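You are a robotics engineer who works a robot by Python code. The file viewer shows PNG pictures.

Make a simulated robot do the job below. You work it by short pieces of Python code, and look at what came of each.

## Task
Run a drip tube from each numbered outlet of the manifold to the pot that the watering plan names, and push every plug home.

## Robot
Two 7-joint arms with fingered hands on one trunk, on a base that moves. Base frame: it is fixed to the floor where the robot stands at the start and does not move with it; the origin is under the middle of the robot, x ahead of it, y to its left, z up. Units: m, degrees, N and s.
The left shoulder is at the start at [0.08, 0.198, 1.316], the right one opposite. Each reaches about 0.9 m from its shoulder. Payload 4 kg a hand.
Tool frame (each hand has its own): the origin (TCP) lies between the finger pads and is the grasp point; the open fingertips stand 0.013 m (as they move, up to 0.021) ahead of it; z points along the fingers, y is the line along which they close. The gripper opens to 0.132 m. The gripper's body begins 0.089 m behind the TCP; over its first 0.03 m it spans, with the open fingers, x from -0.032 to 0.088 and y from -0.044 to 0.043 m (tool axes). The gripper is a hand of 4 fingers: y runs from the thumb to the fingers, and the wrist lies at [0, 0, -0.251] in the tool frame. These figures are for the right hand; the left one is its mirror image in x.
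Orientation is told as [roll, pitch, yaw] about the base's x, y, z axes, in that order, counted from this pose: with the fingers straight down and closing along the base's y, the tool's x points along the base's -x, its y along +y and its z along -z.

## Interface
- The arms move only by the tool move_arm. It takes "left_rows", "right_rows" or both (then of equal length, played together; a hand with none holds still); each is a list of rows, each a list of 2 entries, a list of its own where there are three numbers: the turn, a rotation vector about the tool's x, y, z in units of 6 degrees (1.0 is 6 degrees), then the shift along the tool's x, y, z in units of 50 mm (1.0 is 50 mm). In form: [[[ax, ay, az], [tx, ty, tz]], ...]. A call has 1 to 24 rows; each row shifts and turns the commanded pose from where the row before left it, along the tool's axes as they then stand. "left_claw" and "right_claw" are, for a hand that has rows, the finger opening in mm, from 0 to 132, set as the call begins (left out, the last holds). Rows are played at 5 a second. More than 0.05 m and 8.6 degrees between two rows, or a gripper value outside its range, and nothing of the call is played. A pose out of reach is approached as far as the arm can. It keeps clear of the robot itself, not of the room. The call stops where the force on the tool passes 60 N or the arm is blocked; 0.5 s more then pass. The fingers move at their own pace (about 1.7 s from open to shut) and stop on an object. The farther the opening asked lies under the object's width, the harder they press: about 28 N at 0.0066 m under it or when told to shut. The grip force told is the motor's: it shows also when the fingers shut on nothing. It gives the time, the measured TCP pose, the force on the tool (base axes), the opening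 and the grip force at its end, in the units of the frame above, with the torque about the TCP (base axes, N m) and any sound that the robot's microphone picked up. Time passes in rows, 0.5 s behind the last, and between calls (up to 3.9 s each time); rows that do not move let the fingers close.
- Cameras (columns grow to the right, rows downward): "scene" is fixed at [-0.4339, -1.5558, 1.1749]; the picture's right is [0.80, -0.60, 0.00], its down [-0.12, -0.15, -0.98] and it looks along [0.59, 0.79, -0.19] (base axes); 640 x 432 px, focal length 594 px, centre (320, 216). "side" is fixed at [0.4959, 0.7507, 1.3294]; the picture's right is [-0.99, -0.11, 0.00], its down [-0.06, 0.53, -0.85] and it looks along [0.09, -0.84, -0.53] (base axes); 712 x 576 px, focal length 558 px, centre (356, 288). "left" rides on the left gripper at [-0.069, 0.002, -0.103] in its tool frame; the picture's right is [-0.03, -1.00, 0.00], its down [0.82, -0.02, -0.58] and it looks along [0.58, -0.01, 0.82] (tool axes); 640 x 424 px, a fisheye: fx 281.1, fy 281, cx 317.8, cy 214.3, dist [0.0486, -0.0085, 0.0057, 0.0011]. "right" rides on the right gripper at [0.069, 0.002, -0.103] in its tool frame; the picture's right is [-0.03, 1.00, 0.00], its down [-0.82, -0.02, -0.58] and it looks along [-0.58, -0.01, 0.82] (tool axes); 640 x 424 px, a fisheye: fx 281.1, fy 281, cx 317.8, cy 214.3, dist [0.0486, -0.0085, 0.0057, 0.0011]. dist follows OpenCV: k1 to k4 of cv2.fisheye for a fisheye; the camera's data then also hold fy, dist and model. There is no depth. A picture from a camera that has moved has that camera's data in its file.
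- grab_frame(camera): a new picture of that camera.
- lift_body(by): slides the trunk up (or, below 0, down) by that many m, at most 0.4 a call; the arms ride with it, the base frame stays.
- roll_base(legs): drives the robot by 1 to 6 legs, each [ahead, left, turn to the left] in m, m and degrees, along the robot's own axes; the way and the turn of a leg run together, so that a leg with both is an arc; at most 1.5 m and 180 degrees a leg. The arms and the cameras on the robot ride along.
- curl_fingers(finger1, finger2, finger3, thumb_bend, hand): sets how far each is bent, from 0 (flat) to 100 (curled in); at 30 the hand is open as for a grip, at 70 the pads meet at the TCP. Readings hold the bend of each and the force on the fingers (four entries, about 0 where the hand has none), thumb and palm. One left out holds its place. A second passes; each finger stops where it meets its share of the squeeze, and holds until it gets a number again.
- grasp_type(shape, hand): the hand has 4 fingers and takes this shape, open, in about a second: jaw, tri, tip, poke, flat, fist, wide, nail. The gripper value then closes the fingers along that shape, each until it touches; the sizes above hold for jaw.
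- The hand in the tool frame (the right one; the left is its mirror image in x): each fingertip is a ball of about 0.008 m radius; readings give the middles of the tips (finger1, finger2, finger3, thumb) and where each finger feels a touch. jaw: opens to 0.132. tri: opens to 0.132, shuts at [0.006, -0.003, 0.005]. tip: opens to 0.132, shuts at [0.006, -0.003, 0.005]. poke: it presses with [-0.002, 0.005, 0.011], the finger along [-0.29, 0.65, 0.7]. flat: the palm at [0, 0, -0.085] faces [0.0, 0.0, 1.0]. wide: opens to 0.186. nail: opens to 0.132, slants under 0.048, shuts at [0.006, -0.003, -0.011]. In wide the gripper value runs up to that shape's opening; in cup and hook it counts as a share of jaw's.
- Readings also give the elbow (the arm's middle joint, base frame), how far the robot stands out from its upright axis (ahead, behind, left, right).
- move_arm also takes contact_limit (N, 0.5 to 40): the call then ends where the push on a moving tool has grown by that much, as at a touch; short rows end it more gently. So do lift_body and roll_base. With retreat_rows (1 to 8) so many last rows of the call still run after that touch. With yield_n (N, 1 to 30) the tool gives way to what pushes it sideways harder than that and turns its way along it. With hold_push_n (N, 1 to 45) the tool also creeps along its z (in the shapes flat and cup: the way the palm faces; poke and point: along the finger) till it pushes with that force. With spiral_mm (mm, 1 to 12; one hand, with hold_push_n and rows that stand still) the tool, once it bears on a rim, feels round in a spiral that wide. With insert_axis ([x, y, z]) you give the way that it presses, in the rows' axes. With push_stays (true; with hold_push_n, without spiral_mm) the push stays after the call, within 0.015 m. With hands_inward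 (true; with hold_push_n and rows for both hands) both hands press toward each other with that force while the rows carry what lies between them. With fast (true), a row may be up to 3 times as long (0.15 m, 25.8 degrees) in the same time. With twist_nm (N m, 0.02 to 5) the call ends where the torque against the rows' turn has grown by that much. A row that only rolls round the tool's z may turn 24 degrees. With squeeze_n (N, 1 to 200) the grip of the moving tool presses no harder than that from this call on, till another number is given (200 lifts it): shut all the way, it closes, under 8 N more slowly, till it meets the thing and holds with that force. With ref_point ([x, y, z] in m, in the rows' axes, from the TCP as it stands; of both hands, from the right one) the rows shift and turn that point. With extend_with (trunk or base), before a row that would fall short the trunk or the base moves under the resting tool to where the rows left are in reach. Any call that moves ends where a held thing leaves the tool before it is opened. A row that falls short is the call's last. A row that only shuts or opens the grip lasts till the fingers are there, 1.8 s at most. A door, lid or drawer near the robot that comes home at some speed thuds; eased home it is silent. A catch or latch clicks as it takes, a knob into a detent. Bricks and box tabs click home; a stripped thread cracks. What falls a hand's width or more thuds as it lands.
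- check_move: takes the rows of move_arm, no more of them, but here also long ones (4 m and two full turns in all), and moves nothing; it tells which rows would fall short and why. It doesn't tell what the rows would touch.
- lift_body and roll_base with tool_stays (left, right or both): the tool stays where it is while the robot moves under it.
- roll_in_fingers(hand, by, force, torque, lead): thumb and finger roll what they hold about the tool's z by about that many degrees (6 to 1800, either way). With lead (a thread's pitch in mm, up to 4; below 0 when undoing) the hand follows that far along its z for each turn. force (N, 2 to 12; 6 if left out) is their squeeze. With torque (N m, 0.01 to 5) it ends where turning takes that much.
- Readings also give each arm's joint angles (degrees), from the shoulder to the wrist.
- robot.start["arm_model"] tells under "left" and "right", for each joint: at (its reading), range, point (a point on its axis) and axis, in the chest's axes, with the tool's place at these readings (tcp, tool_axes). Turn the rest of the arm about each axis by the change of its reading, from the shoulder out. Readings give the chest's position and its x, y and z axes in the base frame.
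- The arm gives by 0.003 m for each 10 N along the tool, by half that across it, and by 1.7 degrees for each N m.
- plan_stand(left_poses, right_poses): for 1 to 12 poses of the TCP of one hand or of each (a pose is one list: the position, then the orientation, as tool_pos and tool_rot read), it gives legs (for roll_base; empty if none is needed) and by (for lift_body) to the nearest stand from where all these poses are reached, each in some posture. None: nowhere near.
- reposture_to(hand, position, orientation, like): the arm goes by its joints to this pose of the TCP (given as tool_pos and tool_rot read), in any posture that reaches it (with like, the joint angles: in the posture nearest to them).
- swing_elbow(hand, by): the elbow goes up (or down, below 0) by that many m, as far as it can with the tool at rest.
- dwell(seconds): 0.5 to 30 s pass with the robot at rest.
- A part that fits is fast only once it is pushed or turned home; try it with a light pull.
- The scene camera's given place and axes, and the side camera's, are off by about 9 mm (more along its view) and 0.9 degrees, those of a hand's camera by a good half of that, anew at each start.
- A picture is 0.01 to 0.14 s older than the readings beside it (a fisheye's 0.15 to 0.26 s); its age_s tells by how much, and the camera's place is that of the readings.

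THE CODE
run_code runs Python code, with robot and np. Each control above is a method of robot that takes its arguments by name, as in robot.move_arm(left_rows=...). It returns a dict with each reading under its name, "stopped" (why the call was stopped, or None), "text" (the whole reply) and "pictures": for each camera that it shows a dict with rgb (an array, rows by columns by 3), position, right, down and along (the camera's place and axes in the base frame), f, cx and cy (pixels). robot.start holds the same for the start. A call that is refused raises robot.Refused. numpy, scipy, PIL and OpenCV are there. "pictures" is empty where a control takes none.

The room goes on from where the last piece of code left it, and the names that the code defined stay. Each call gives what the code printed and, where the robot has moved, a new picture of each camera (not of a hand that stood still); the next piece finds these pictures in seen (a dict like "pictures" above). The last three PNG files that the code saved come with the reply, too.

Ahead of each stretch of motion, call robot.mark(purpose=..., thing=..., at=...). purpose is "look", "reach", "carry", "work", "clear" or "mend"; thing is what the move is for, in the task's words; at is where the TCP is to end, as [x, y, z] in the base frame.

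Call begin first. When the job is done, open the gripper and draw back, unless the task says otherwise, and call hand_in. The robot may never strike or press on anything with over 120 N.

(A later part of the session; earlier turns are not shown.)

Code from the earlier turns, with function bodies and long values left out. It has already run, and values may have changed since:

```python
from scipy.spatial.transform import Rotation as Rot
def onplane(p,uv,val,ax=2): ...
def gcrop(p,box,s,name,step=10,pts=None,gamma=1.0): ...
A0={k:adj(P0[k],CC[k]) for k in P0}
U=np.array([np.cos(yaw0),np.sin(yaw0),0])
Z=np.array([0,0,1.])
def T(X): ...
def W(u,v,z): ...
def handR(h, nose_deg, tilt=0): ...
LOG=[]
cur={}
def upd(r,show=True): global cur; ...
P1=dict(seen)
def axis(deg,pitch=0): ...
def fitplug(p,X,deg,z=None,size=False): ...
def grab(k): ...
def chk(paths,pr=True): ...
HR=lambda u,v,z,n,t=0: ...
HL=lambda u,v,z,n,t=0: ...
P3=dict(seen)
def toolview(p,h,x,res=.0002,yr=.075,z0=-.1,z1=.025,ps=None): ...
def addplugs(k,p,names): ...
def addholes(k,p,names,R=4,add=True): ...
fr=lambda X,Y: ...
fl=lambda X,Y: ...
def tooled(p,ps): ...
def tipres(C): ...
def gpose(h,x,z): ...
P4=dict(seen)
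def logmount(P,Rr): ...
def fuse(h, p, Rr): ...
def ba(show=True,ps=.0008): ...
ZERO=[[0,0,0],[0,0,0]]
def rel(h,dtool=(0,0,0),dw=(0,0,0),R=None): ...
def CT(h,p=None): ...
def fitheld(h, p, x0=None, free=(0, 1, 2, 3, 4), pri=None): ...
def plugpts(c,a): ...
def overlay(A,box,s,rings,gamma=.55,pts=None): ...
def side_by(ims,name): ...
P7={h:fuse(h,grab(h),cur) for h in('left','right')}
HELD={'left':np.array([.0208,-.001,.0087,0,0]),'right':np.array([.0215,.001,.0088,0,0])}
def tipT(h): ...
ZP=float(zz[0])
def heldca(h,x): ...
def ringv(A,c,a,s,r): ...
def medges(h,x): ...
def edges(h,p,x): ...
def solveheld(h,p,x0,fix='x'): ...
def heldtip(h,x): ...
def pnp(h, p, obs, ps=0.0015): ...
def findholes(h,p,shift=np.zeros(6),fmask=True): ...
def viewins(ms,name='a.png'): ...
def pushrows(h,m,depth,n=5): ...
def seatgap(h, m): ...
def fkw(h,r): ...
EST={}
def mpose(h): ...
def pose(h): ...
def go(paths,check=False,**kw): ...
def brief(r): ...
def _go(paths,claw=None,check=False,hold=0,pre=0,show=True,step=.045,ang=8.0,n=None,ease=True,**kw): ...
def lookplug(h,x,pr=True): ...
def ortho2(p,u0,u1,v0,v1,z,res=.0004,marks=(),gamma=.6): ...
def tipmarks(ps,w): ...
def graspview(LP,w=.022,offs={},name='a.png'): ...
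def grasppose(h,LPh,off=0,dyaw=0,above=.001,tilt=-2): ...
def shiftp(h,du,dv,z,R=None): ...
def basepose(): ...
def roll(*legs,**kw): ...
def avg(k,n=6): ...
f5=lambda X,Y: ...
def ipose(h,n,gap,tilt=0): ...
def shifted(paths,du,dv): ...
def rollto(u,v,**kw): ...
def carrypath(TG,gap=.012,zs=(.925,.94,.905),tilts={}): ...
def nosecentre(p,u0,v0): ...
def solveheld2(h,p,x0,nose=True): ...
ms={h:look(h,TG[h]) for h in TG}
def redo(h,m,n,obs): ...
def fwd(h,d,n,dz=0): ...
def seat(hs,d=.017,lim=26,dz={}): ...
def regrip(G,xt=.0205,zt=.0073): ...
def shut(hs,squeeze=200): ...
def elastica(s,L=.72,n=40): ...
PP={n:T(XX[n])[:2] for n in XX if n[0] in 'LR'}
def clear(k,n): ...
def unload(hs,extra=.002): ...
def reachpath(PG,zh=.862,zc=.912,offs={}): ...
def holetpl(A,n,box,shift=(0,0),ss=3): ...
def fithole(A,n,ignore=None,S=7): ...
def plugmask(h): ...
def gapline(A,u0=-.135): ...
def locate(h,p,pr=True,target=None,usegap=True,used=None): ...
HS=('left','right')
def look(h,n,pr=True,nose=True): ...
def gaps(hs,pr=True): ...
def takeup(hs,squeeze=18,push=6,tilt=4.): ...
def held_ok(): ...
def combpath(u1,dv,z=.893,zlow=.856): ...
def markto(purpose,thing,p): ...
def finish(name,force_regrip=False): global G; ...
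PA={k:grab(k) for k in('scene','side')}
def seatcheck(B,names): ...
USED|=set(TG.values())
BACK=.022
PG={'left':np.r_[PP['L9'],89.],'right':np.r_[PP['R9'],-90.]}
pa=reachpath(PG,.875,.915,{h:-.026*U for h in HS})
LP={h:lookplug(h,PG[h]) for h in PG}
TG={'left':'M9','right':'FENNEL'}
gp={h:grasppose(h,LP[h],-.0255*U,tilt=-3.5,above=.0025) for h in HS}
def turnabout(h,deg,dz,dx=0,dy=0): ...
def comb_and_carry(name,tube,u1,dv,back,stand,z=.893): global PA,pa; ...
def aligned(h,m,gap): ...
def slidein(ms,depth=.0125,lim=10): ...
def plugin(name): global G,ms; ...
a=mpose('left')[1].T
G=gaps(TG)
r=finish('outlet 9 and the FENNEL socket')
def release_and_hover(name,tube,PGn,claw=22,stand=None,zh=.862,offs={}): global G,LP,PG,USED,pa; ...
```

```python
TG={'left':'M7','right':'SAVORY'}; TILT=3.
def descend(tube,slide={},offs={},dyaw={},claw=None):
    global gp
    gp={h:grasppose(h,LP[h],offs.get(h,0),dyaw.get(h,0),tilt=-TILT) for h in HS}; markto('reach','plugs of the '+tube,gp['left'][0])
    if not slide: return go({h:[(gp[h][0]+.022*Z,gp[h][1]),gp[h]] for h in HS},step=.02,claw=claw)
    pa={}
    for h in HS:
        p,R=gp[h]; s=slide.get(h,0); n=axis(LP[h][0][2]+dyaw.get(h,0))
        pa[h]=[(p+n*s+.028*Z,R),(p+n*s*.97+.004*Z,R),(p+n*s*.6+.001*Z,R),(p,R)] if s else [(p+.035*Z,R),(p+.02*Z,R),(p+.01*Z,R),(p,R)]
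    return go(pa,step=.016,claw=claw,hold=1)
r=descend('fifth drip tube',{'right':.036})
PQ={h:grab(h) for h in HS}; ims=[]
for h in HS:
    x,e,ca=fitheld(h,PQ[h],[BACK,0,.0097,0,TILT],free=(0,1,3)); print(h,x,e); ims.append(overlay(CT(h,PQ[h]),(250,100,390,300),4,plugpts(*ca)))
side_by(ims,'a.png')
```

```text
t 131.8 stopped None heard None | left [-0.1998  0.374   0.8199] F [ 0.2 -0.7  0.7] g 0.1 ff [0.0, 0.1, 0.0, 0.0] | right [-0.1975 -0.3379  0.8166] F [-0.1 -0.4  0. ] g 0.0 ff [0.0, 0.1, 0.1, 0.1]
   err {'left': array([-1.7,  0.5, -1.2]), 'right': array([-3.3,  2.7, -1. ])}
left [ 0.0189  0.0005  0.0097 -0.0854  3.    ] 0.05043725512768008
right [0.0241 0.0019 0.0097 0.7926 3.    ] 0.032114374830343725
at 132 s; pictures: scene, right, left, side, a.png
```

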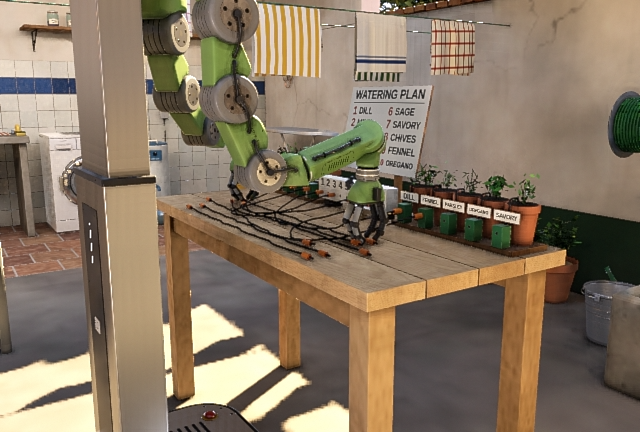

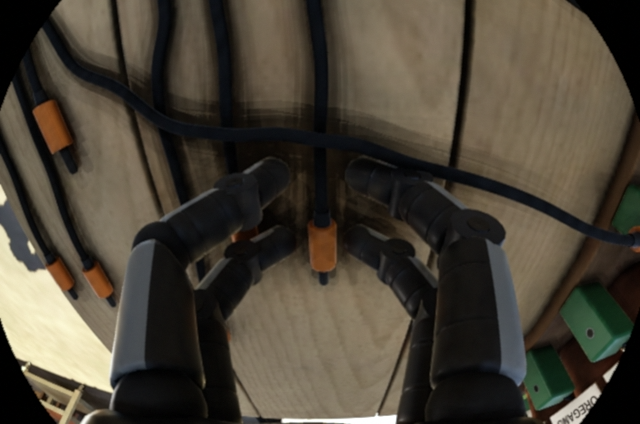

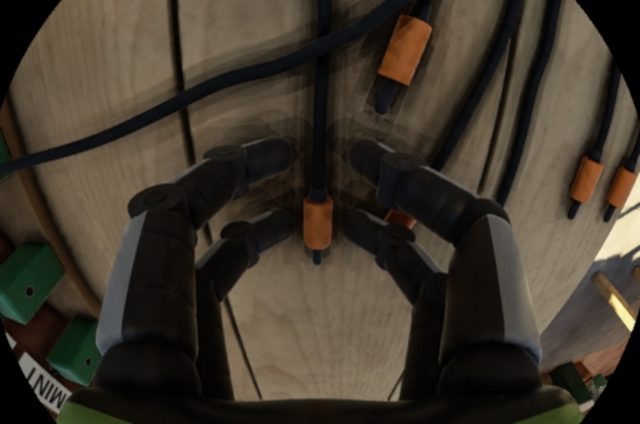

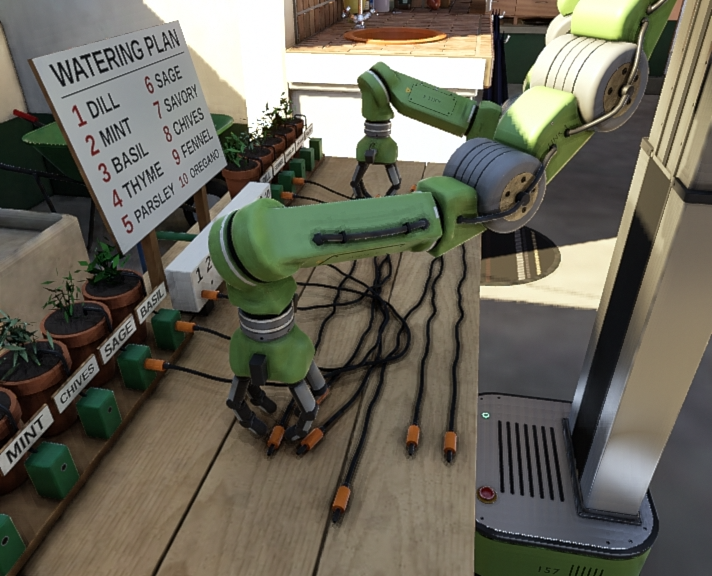

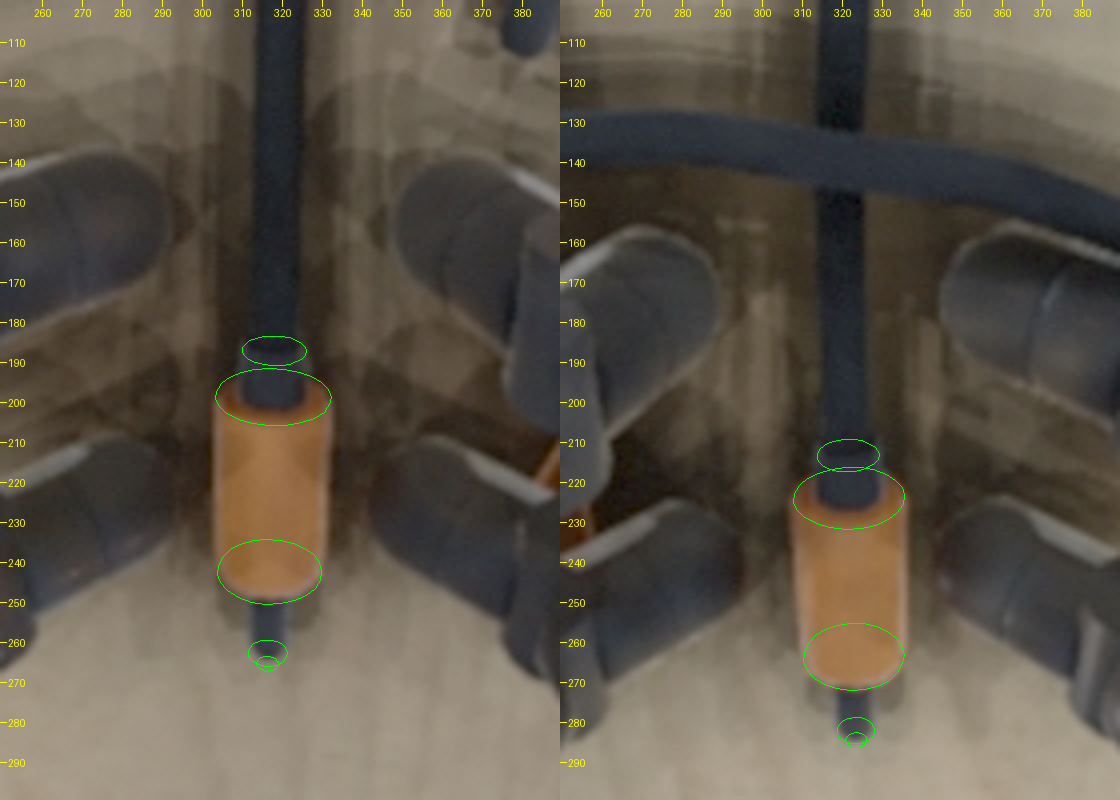

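```python
def carrypath(TG,gap=.012,zs=(.925,.94,.905),tilts=None):
    pa={}
    for h in TG:
        tl=-float(np.clip(HELD[h][4]-1.5,0,1.8 if TG[h][1:].isdigit() else 3))
        t0=T(pose(h)[0]); end=ipose(h,TG[h],gap,tl); t1=T(end[0]); s=1 if h=='left' else -1; w=[]
        for fu,fv,z,a in zip((.06,.42,.80),(.14,.60,.96),zs,(72,35,7)):
            w.append((W(t0[0]+fu*(t1[0]-t0[0]),t0[1]+fv*(t1[1]-t0[1]),z),handR(h,s*a)))
        pa[h]=w+[end]
    return pa
def aligned(h,m,gap):
    rv=np.cross(m['a'],m['ax']); rv[1]=0; dR=Rot.from_rotvec(rv if np.degrees(np.linalg.norm(rv))>1.2 else 0*rv).as_matrix()
    dt=m['hole']-gap*m['ax']-dR@m['tip']; p,R=pose(h); return (p+R@dt,R@dR)
def slidein(ms,depth=.0125,lim=11):
    rows={}
    for h,m in ms.items():
        d=m['hole']-m['tip']; ax=m['ax']; gap=d@ax; lat=(d-gap*ax)*np.array([1,.8,.6]); pre=max(gap-.002,0); k=4; up=np.array([0,0,1.])*np.clip((m['a']-ax)[2]*.03,-.0025,.0025)
        rr=[lat+ax*pre+.3*up]+([np.zeros(3)] if np.max([np.linalg.norm(q['d'][1:]) for q in ms.values()])>.002 else [])+[ax*(gap-pre+depth)/k+up*w for w in(.1,.3,.3,0)]
        rows[h+'_rows']=[[[0,0,0],[float(x) for x in v/.05]] for v in rr]
    r=upd(robot.move_arm(**rows,contact_limit=lim),False); brief(r)
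    for h in ms: EST.pop(h,None)
    return r
def finish(name,force_regrip=False):
    global G
    weak=[h for h in TG if force_regrip or min(cur[h+'_finger forces'][1:3])<12 or G[h]['x'][2]>.011]
    if weak:
        print('   regrip',weak); regrip({h:G[h] for h in weak}); G.update(gaps(weak))
        assert all(.005<G[h]['x'][2]<.0098 and G[h]['g'].mean()<.0115 for h in weak),'regrip place'
        shut(weak)
    F={k:U@np.array(cur[k+'_contact_force']) for k in HS}; Ft=sum(F.values())
    r=upd(robot.move_arm(**{h+'_rows':fwd(h,G[h]['g'].mean()+.0115+Ft*.0002+F[h]*.0002,5)+[ZERO] for h in TG},contact_limit=26),False); brief(r); G=gaps(TG); viewins(G,'c.png')
    finish.heard=r.get('heard'); return r
def plugin(name):
    global ms,G
    ms={h:look(h,TG[h]) for h in TG}; viewins(ms)
    assert all(TG[h] in ms[h]['obs'] and np.linalg.norm(ms[h]['d'][1:])<.012 for h in TG),'first look'
    r=go({h:[aligned(h,ms[h],.0045)] for h in TG},n=2,hold=2); assert not r['stopped']
    ms={h:look(h,TG[h]) for h in TG}; viewins(ms)
    assert all(np.linalg.norm(ms[h]['d'][1:])<.0045 and (TG[h] in ms[h]['obs'] or len(ms[h]['obs'])>=2) for h in TG),'second look'
    markto('work','plugs into '+name,pose('left')[0]+.021*U)
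    r=slidein(ms,.0135); G=gaps(TG); viewins(G,'b.png')
    late=[h for h in G if .0105<G[h]['g'].mean()<.0145]
    if late:
        r=upd(robot.move_arm(**{h+'_rows':fwd(h,G[h]['g'].mean()-.006,3,np.clip(ms[h]['tip'][2]*0+HELD[h][2]-G[h]['x'][2]-.001,-.003,.003))+[ZERO] for h in late},contact_limit=12),False); brief(r); G=gaps(TG); viewins(G,'b.png')
    assert all(G[h]['g'].mean()<.0105 for h in G),'not in'
    finish(name)
takeup(HS,tilt=TILT)
for h in HS: assert .017<HELD[h][0]<.0265
comb_and_carry('outlet 7 and SAVORY','fifth drip tube',-.26,0,.14,(-.62,-.22))
plugin('outlet 7 and the SAVORY socket')
```

```text
t 132.7 stopped None heard None | left [-0.1988  0.3749  0.8157] F [-0.9  0.7  4. ] g 0.0 ff [0.0, 0.1, 4.0, 0.0] | right [-0.1978 -0.3373  0.8145] F [0.4 1.3 6.4] g 0.1 ff [0.0, 1.3, 5.3, 0.0]
   left open [ 0.0215  0.0002  0.0085 -0.2829  3.    ] [-0.25  0.32  0.   -0.    1.41]
   right open [0.0243 0.0016 0.0085 0.5191 3.    ] [-0.33  0.41 -0.01  0.01  1.24]
t 134.2 stopped None heard None | left [-0.1999  0.3726  0.8148] F [ 0.2 -0.9  4.4] g 16.1 ff [0.0, 1.7, 2.2, 0.0] | right [-0.1969 -0.3376  0.815 ] F [ 0.5 -0.8  7.6] g 17.8 ff [4.3, 3.7, 5.3, 0.0]
   left shut [ 0.0215 -0.0006  0.0085 -2.5291  3.5185] [0.   0.   0.   0.   0.76] [None, [0.0209, 0.009, 0.0104], [0.022, -0.0121, 0.0115], None]
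   right shut [ 0.0243 -0.0009  0.0091 -2.12    6.4072] [-0.    0.    0.    0.    1.03] [[0.0141, 0.0079, 0.0158], [-0.0176, 0.006, 0.0055], [-0.0203, -0.0091, 0.0086], None]
   span 0.7102 0.7102
5 rows: every row is in reach
t 135.9 stopped None heard None | left [-0.2591  0.3726  0.8897] F [ 0.2 -2.2 -1.1] g 17.6 ff [0.0, 15.6, 15.4, 0.1] | right [-0.262  -0.3357  0.8906] F [-0.1  3.  -0.2] g 17.8 ff [0.0, 16.5, 16.3, 0.0]
   err {'left': array([ 0.9, -0. , -3.3]), 'right': array([-2. ,  1.9, -2.4])}
   left held [ 0.0215 -0.0007  0.0082 -2.661   4.5127]
   right held [ 0.0243 -0.0016  0.0088 -4.7067  5.3166]
t 138.0 stopped None heard None | left [-0.3963  0.37    0.8904] F [ 0.4 -0.5 -0.4] g 18.4 ff [0.1, 15.6, 15.4, 0.1] | right [-0.3962 -0.3394  0.8901] F [-0.3  1.3  0. ] g 18.4 ff [0.0, 16.5, 16.2, 0.0]
   base (array([-0.7919, -0.15  ]), np.float64(1.1557241358213046))
t 140.2 stopped None heard None | left [-0.2241  0.2977  0.8908] F [ 0.2 -0.3 -0.2] g 17.7 ff [0.0, 15.5, 15.5, 0.1] | right [-0.2248 -0.4104  0.8897] F [ 0.6  0.3 -0.4] g 17.7 ff [0.0, 16.5, 16.2, 0.1]
   base (array([-0.6252, -0.2229]), np.float64(1.055724135821304))
   left held [ 0.0215 -0.0015  0.0083 -6.3598  5.0016]
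   right held [ 0.0243 -0.0009  0.0088 -1.7854  5.0889]
14 rows: every row is in reach
t 144.8 stopped None heard None | left [-0.0665 -0.0526  0.8551] F [ 0.3  0.2 -1.6] g 4.5 ff [0.1, 3.7, 3.7, 0.0] | right [-0.0651 -0.5978  0.8576] F [ 0.5  0.1 -0.4] g 4.8 ff [0.1, 6.2, 5.6, 0.0]
   err {'left': array([-0.9,  3.8, -0.3]), 'right': array([ 1.1, -0.3,  0.5])}
   left ['M2', 'M7'] maxres 0.14 gap pts 18 gapres 0.4 tool [-0.0659 -0.0544  0.8551]
   left held [ 0.0215 -0.0006  0.0104 -1.8563  0.635 ] res [0.32 1.6 ] hole-tip uvz mm [12.1  1.4  4.6] angle [0.1 1.  1.7]
   right ['PARSLEY', 'SAVORY'] maxres 0.19 gap pts 21 gapres -0.1 tool [-0.0651 -0.5987  0.8563]
   right held [ 0.0243 -0.0013  0.0114 -2.7353  3.2533] res [ 1.96 -0.9 ] hole-tip uvz mm [11.   2.1  4.3] angle [ 0.1  0.3 -2.8]
t 145.8 stopped None heard None | left [-0.0606 -0.0515  0.8598] F [0.3 0.2 0.3] g 4.7 ff [0.1, 3.7, 3.6, 0.0] | right [-0.059  -0.5998  0.8622] F [-1.   0.5  0.3] g 5.2 ff [0.0, 5.1, 4.6, 0.0]
   err {'left': array([-2.5,  2.1, -0.1]), 'right': array([ 0.7, -1.8,  0.9])}
   left ['M2', 'M7'] maxres 0.08 gap pts 8 gapres 0.1 tool [-0.0595 -0.0519  0.8586]
   left held [ 0.0215 -0.0006  0.0103 -1.8162 -0.3849] res [0.01 1.2 ] hole-tip uvz mm [5.7 0.1 1.5] angle [0.1 2.1 0.2]
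   right ['PARSLEY', 'SAVORY'] maxres 0.01 gap pts 19 gapres 0.2 tool [-0.0603 -0.5995  0.8624]
   right held [ 0.0243 -0.0013  0.0116 -2.0262  2.6705] res [ 1.96 -0.1 ] hole-tip uvz mm [ 6.2  0.2 -1.3] angle [-0.  -0.3  0.4]
t 147.3 stopped None heard None | left [-0.0433 -0.054   0.8589] F [-5.7  1.3  0.6] g 5.1 ff [0.0, 3.3, 4.5, 0.0] | right [-0.043  -0.5987  0.8618] F [-4.1 -1.3  0.4] g 5.3 ff [0.0, 4.7, 4.5, 0.0]
   left ['M2'] gap mm [7.3 7.3] plug [ 0.0203 -0.0025  0.0097 -1.5524  1.8674]
   right ['PARSLEY'] gap mm [5.4 6.1] plug [ 0.0236 -0.0015  0.0113 -2.4087  3.0705]
   regrip ['left', 'right']
t 148.3 stopped None heard None | left [-0.0431 -0.0508  0.8571] F [-0.4 -0.   0.2] g 0.0 ff [0.0, 0.0, 0.5, 0.0] | right [-0.0412 -0.5996  0.8571] F [ 0.2 -0.1  0.3] g 0.1 ff [0.0, 0.0, 0.1, 0.1]
   left ['M2'] gap mm [6.6 7. ] plug [ 0.0202  0.0007  0.0076 -1.5747  1.7197]
   right ['PARSLEY'] gap mm [6.8 6.4] plug [ 0.0203  0.0001  0.0075 -2.4228  2.9139]
t 150.3 stopped None heard None | left [-0.0434 -0.0506  0.8571] F [-0.2  0.4  0.2] g 27.8 ff [0.1, 24.4, 23.2, 0.1] | right [-0.0414 -0.5996  0.8576] F [0.1 0.5 1.2] g 27.8 ff [0.1, 22.0, 23.0, 0.1]
t 151.9 stopped None heard snap, snap | left [-0.036  -0.0498  0.858 ] F [-23.1   1.9   4.7] g 27.8 ff [0.1, 26.4, 25.7, 0.0] | right [-0.0332 -0.6003  0.8581] F [-17.7  -1.9   3.1] g 27.9 ff [0.0, 21.6, 24.6, 0.0]
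   left ['M2'] gap mm [-0.2  0.7] plug [ 0.0201  0.0006  0.008  -1.4536  2.109 ]
   right ['PARSLEY'] gap mm [-0.  -0.1] plug [ 0.02   -0.0003  0.009  -2.5338  3.3794]
at 152 s; pictures: scene, right, left, side, a.png, b.png, c.png
```

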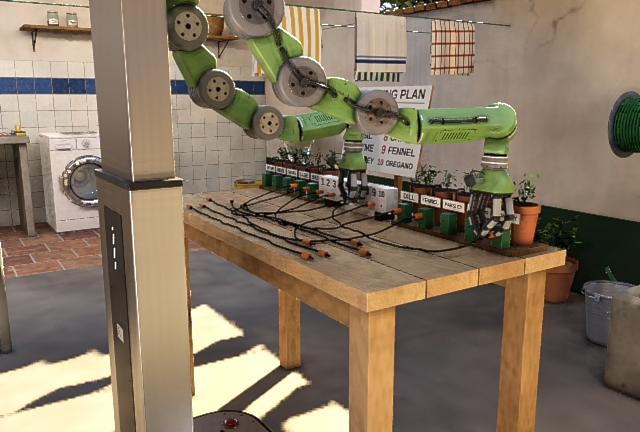

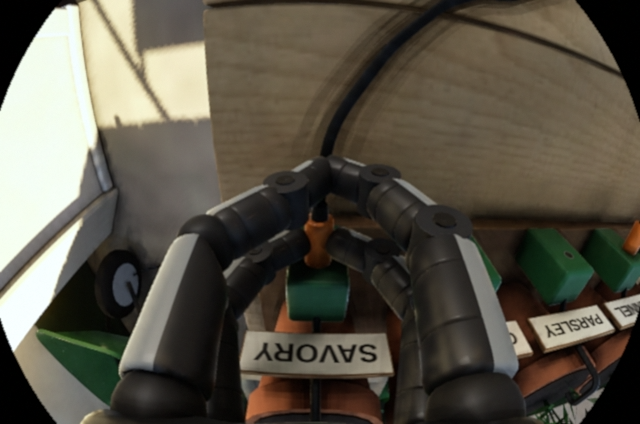

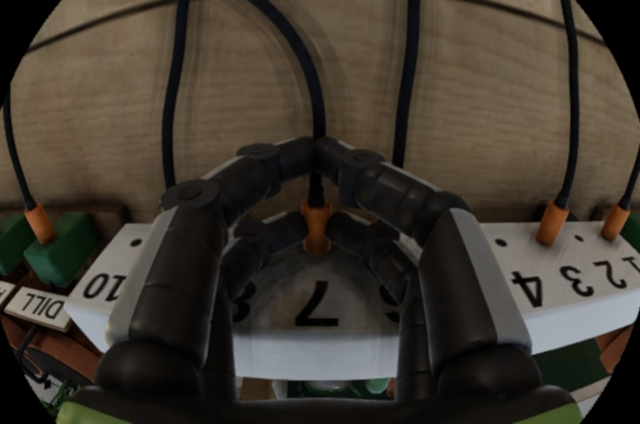

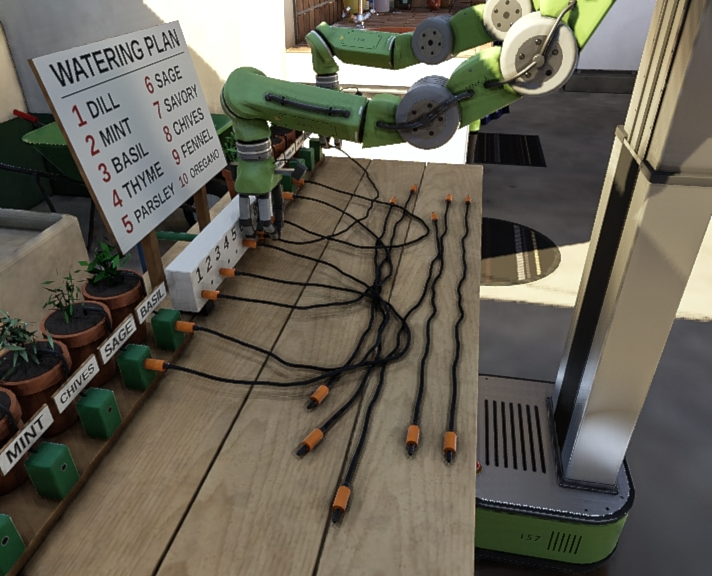

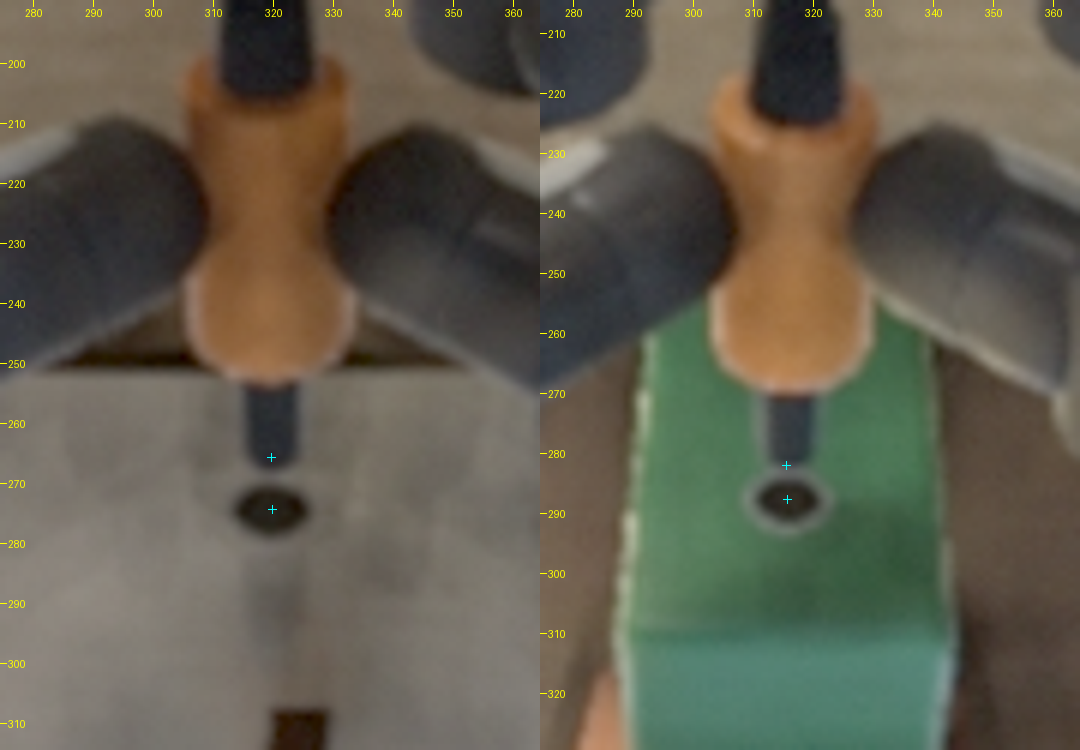

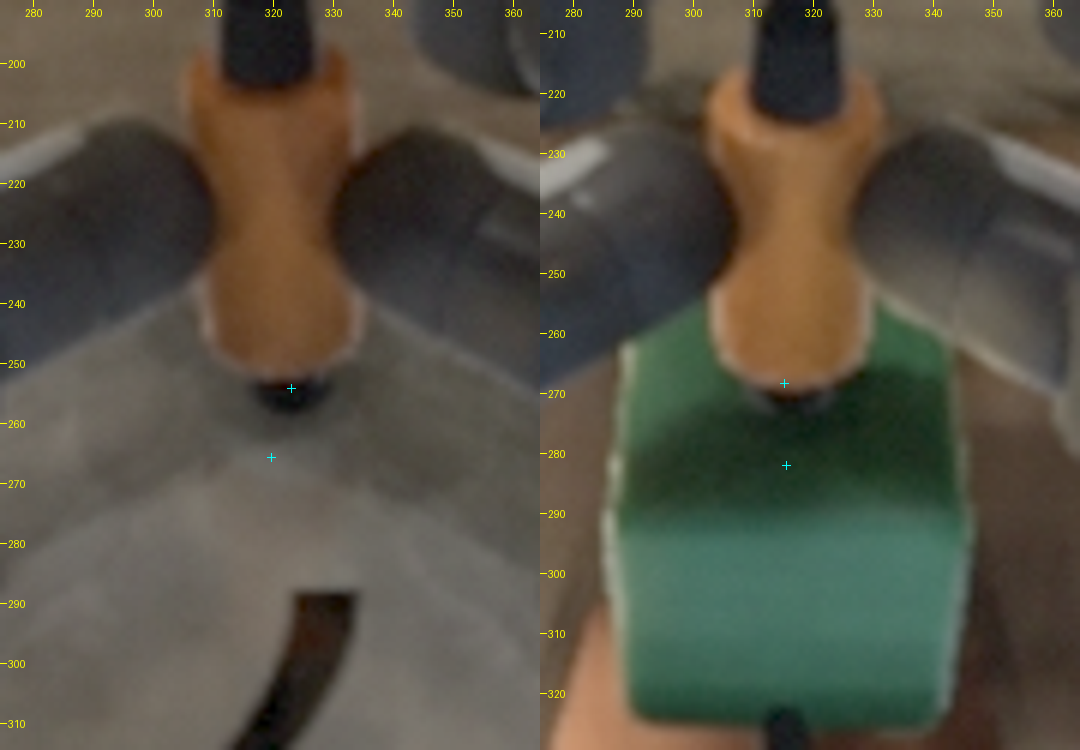

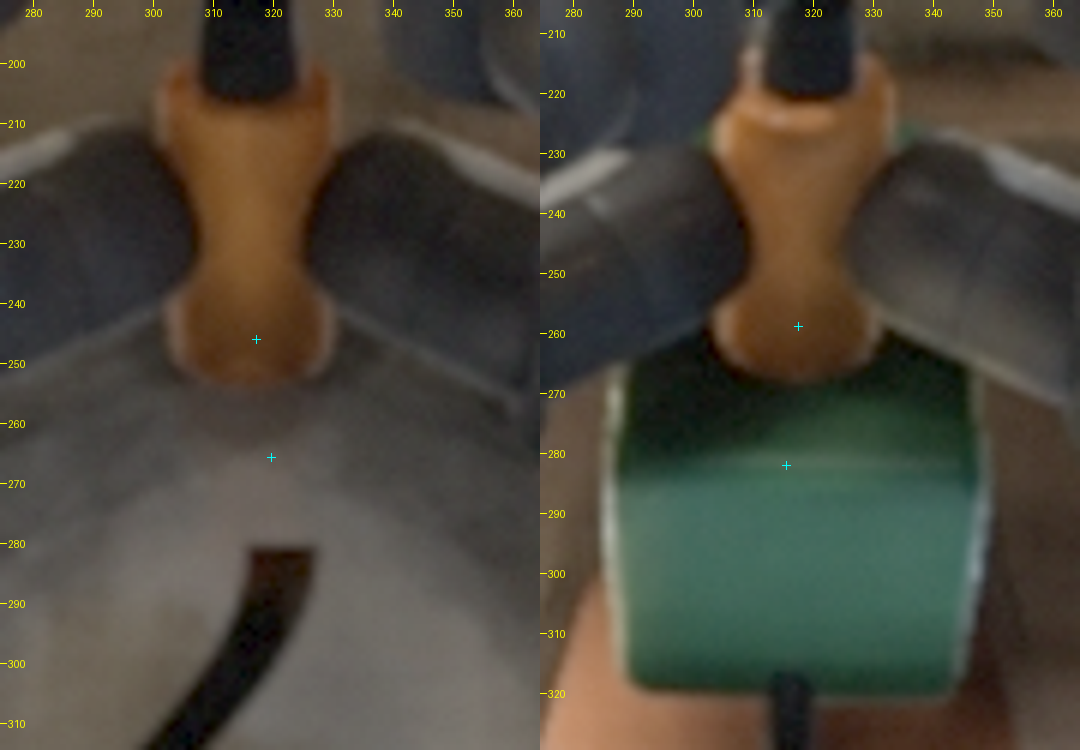

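```python
side_by([gcrop(P1['left'],(520,160,640,260),6,None,gamma=.4),gcrop(P3['left'],(470,0,570,130),6,None,gamma=.4)],'a.png')
side_by([gcrop(P4['left'],(510,0,620,170),5,None,gamma=.4),gcrop(P7['left'],(440,0,520,170),5,None,gamma=.4)],'b.png')
sd=avg('side',4); ortho2(sd,-.45,.02,-.68,.65,.805,.0009,gamma=.7).save('c.png')
```

```text
at 152 s; pictures: a.png, b.png, c.png
```

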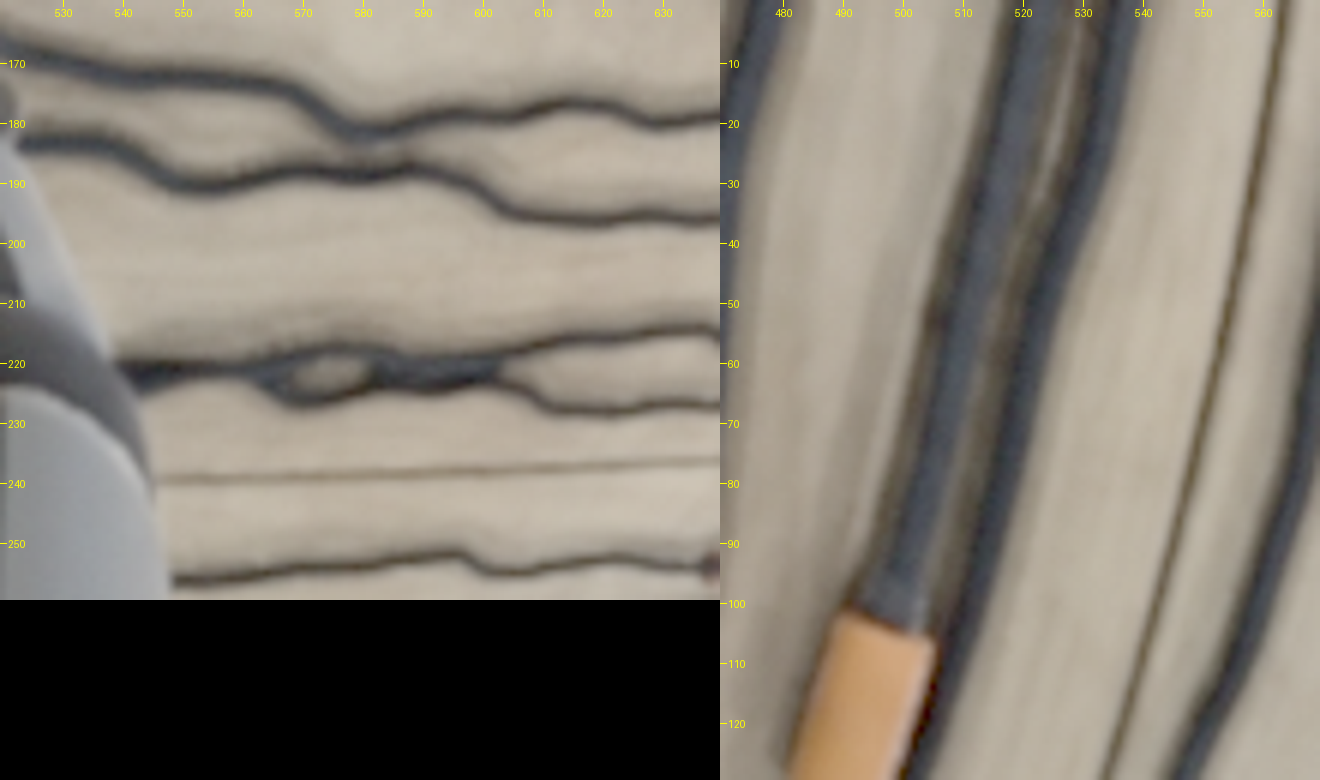

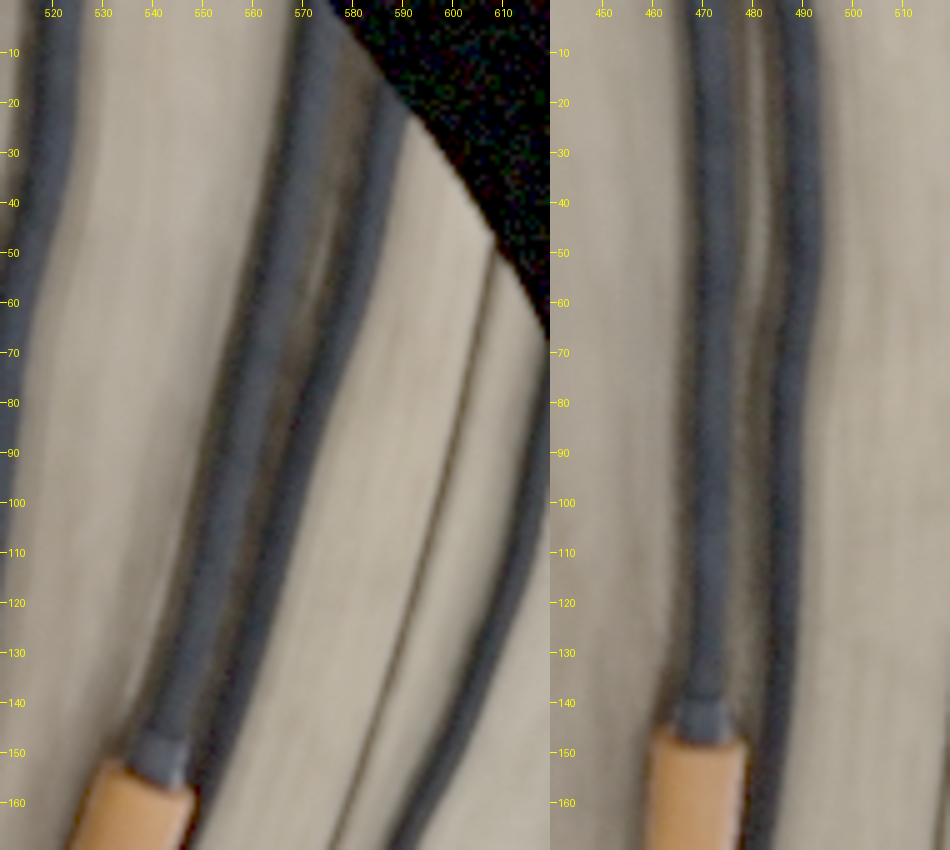

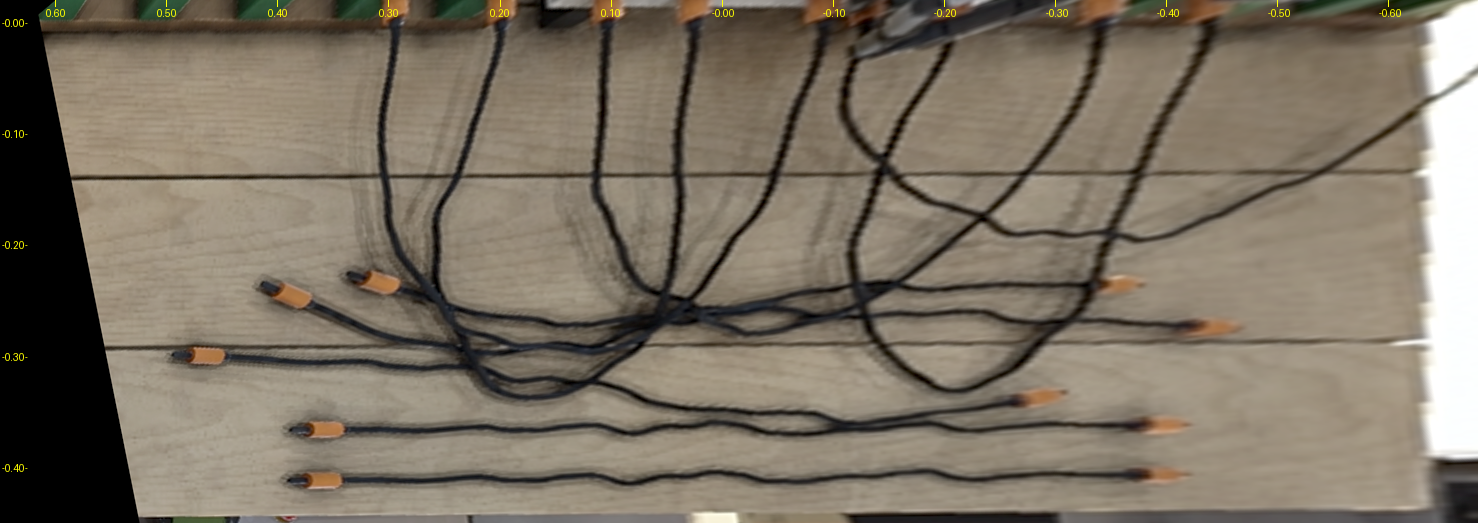

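```python
print(PP)
print(basepose())
print(USED)
```

```text
{'L0': array([-0.4119,  0.3624]), 'L1': array([-0.3664,  0.3606]), 'L2': array([-0.2999,  0.4662]), 'L3': array([-0.2442,  0.3871]), 'L4': array([-0.234 ,  0.3105]), 'L5': array([-0.2005,  0.3941]), 'L6': array([-0.1615,  0.3441]), 'L7': array([-0.0769,  0.3167]), 'L8': array([-0.0713,  0.2255]), 'L9': array([-0.0447,  0.4008]), 'R0': array([-0.4071, -0.3927]), 'R1': array([-0.3617, -0.3945]), 'R2': array([-0.3305, -0.2881]), 'R3': array([-0.2737, -0.439 ]), 'R4': array([-0.2365, -0.3524]), 'R5': array([-0.1964, -0.3606]), 'R6': array([-0.1419, -0.4353]), 'R7': array([-0.1003, -0.4006]), 'R8': array([-0.0568, -0.5293]), 'R9': array([-0.043 , -0.3536])}
(array([-0.6257, -0.2229]), np.float64(1.055724135821304))
{'M3', 'DILL', 'M6', 'SAGE', 'M9', 'FENNEL', 'M1', 'BASIL'}
at 152 s; pictures: none, as the robot has not moved
```

```python
sd=avg('side',4); sc=avg('scene',4)
from PIL import Image
Image.fromarray(np.clip(sd['rgb'],0,255).astype(np.uint8)).resize((1424,1152),Image.LANCZOS).save('a.png')
Image.fromarray(np.clip(sc['rgb'],0,255).astype(np.uint8)).resize((1280,864),Image.LANCZOS).save('b.png')
```

```text
at 152 s; pictures: a.png, b.png
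```

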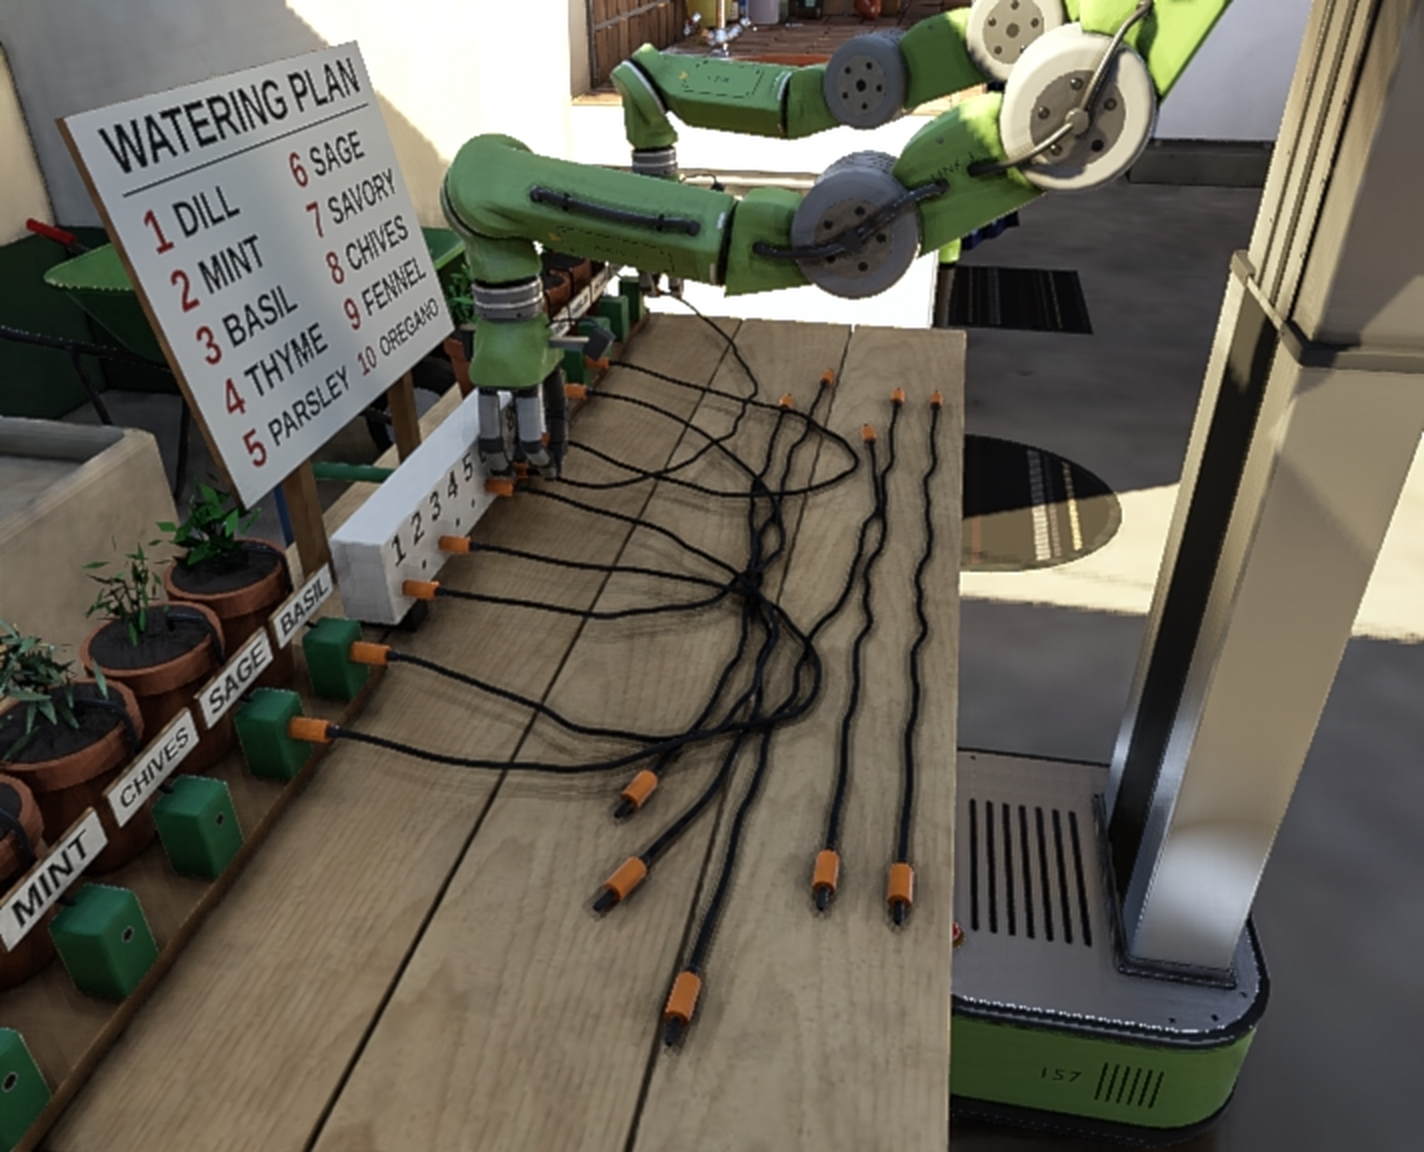

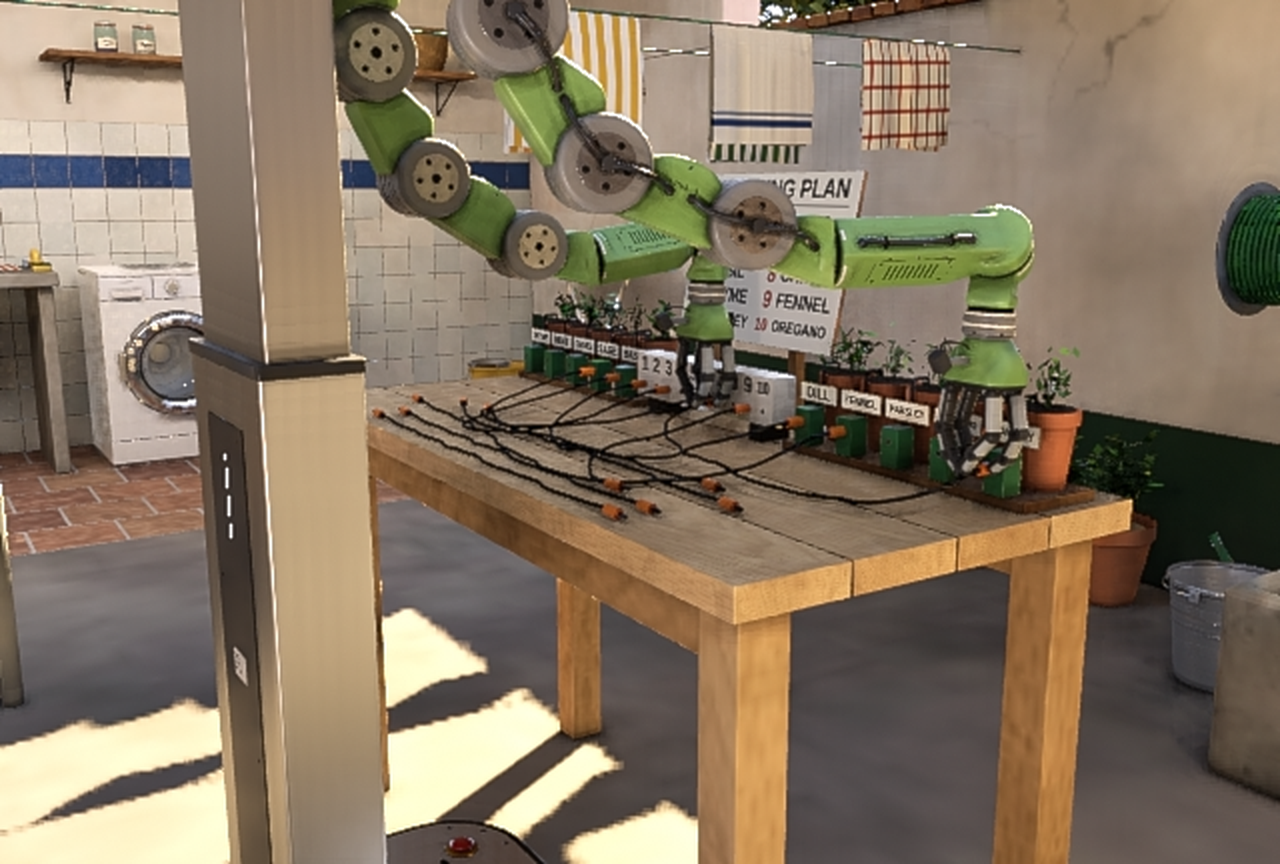

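```python
sd=avg('side',8)
im=ortho2(sd,-.45,.03,-.66,.66,.805,.0009); im.save('a.png')
for k,(u,v,a) in dict(L4=(-.232,.31,75),L3=(-.244,.387,67),L2=(-.3,.466,88),L1=(-.367,.361,90),L0=(-.412,.362,90),R4=(-.237,-.353,-90),R3=(-.274,-.439,-93),R2=(-.335,-.287,-83),R1=(-.362,-.395,-90),R0=(-.407,-.393,-90)).items():
    try: print(k,fitplug(sd,W(u,v,ZP),a))
    except Exception as e: print(k,e)
im=ortho2(sd,-.38,-.15,-.2,.42,.805,.0004); im.save('b.png')
```

```text
L4 (array([-0.2344,  0.3106, 73.6923]), 0.0362838415932494)
L3 (array([-0.2463,  0.3893, 68.6334]), 0.023319643712700924)
L2 (array([-0.2999,  0.4668, 87.2021]), 0.04376579241763254)
L1 (array([-0.3662,  0.3602, 90.4678]), 0.07062911444202917)
L0 (array([-0.4119,  0.3625, 90.7635]), 0.05460393709595223)
R4 (array([ -0.2367,  -0.3468, -87.4148]), 0.06165069324282089)
R3 (array([ -0.2748,  -0.4307, -94.6454]), 0.034581472723388476)
R2 (array([ -0.3383,  -0.2774, -80.412 ]), 0.046270818791207195)
R1 (array([ -0.3628,  -0.3864, -89.985 ]), 0.04280020384805274)
R0 (array([ -0.4073,  -0.3846, -88.8064]), 0.05266146035821641)
at 152 s; pictures: a.png, b.png
```

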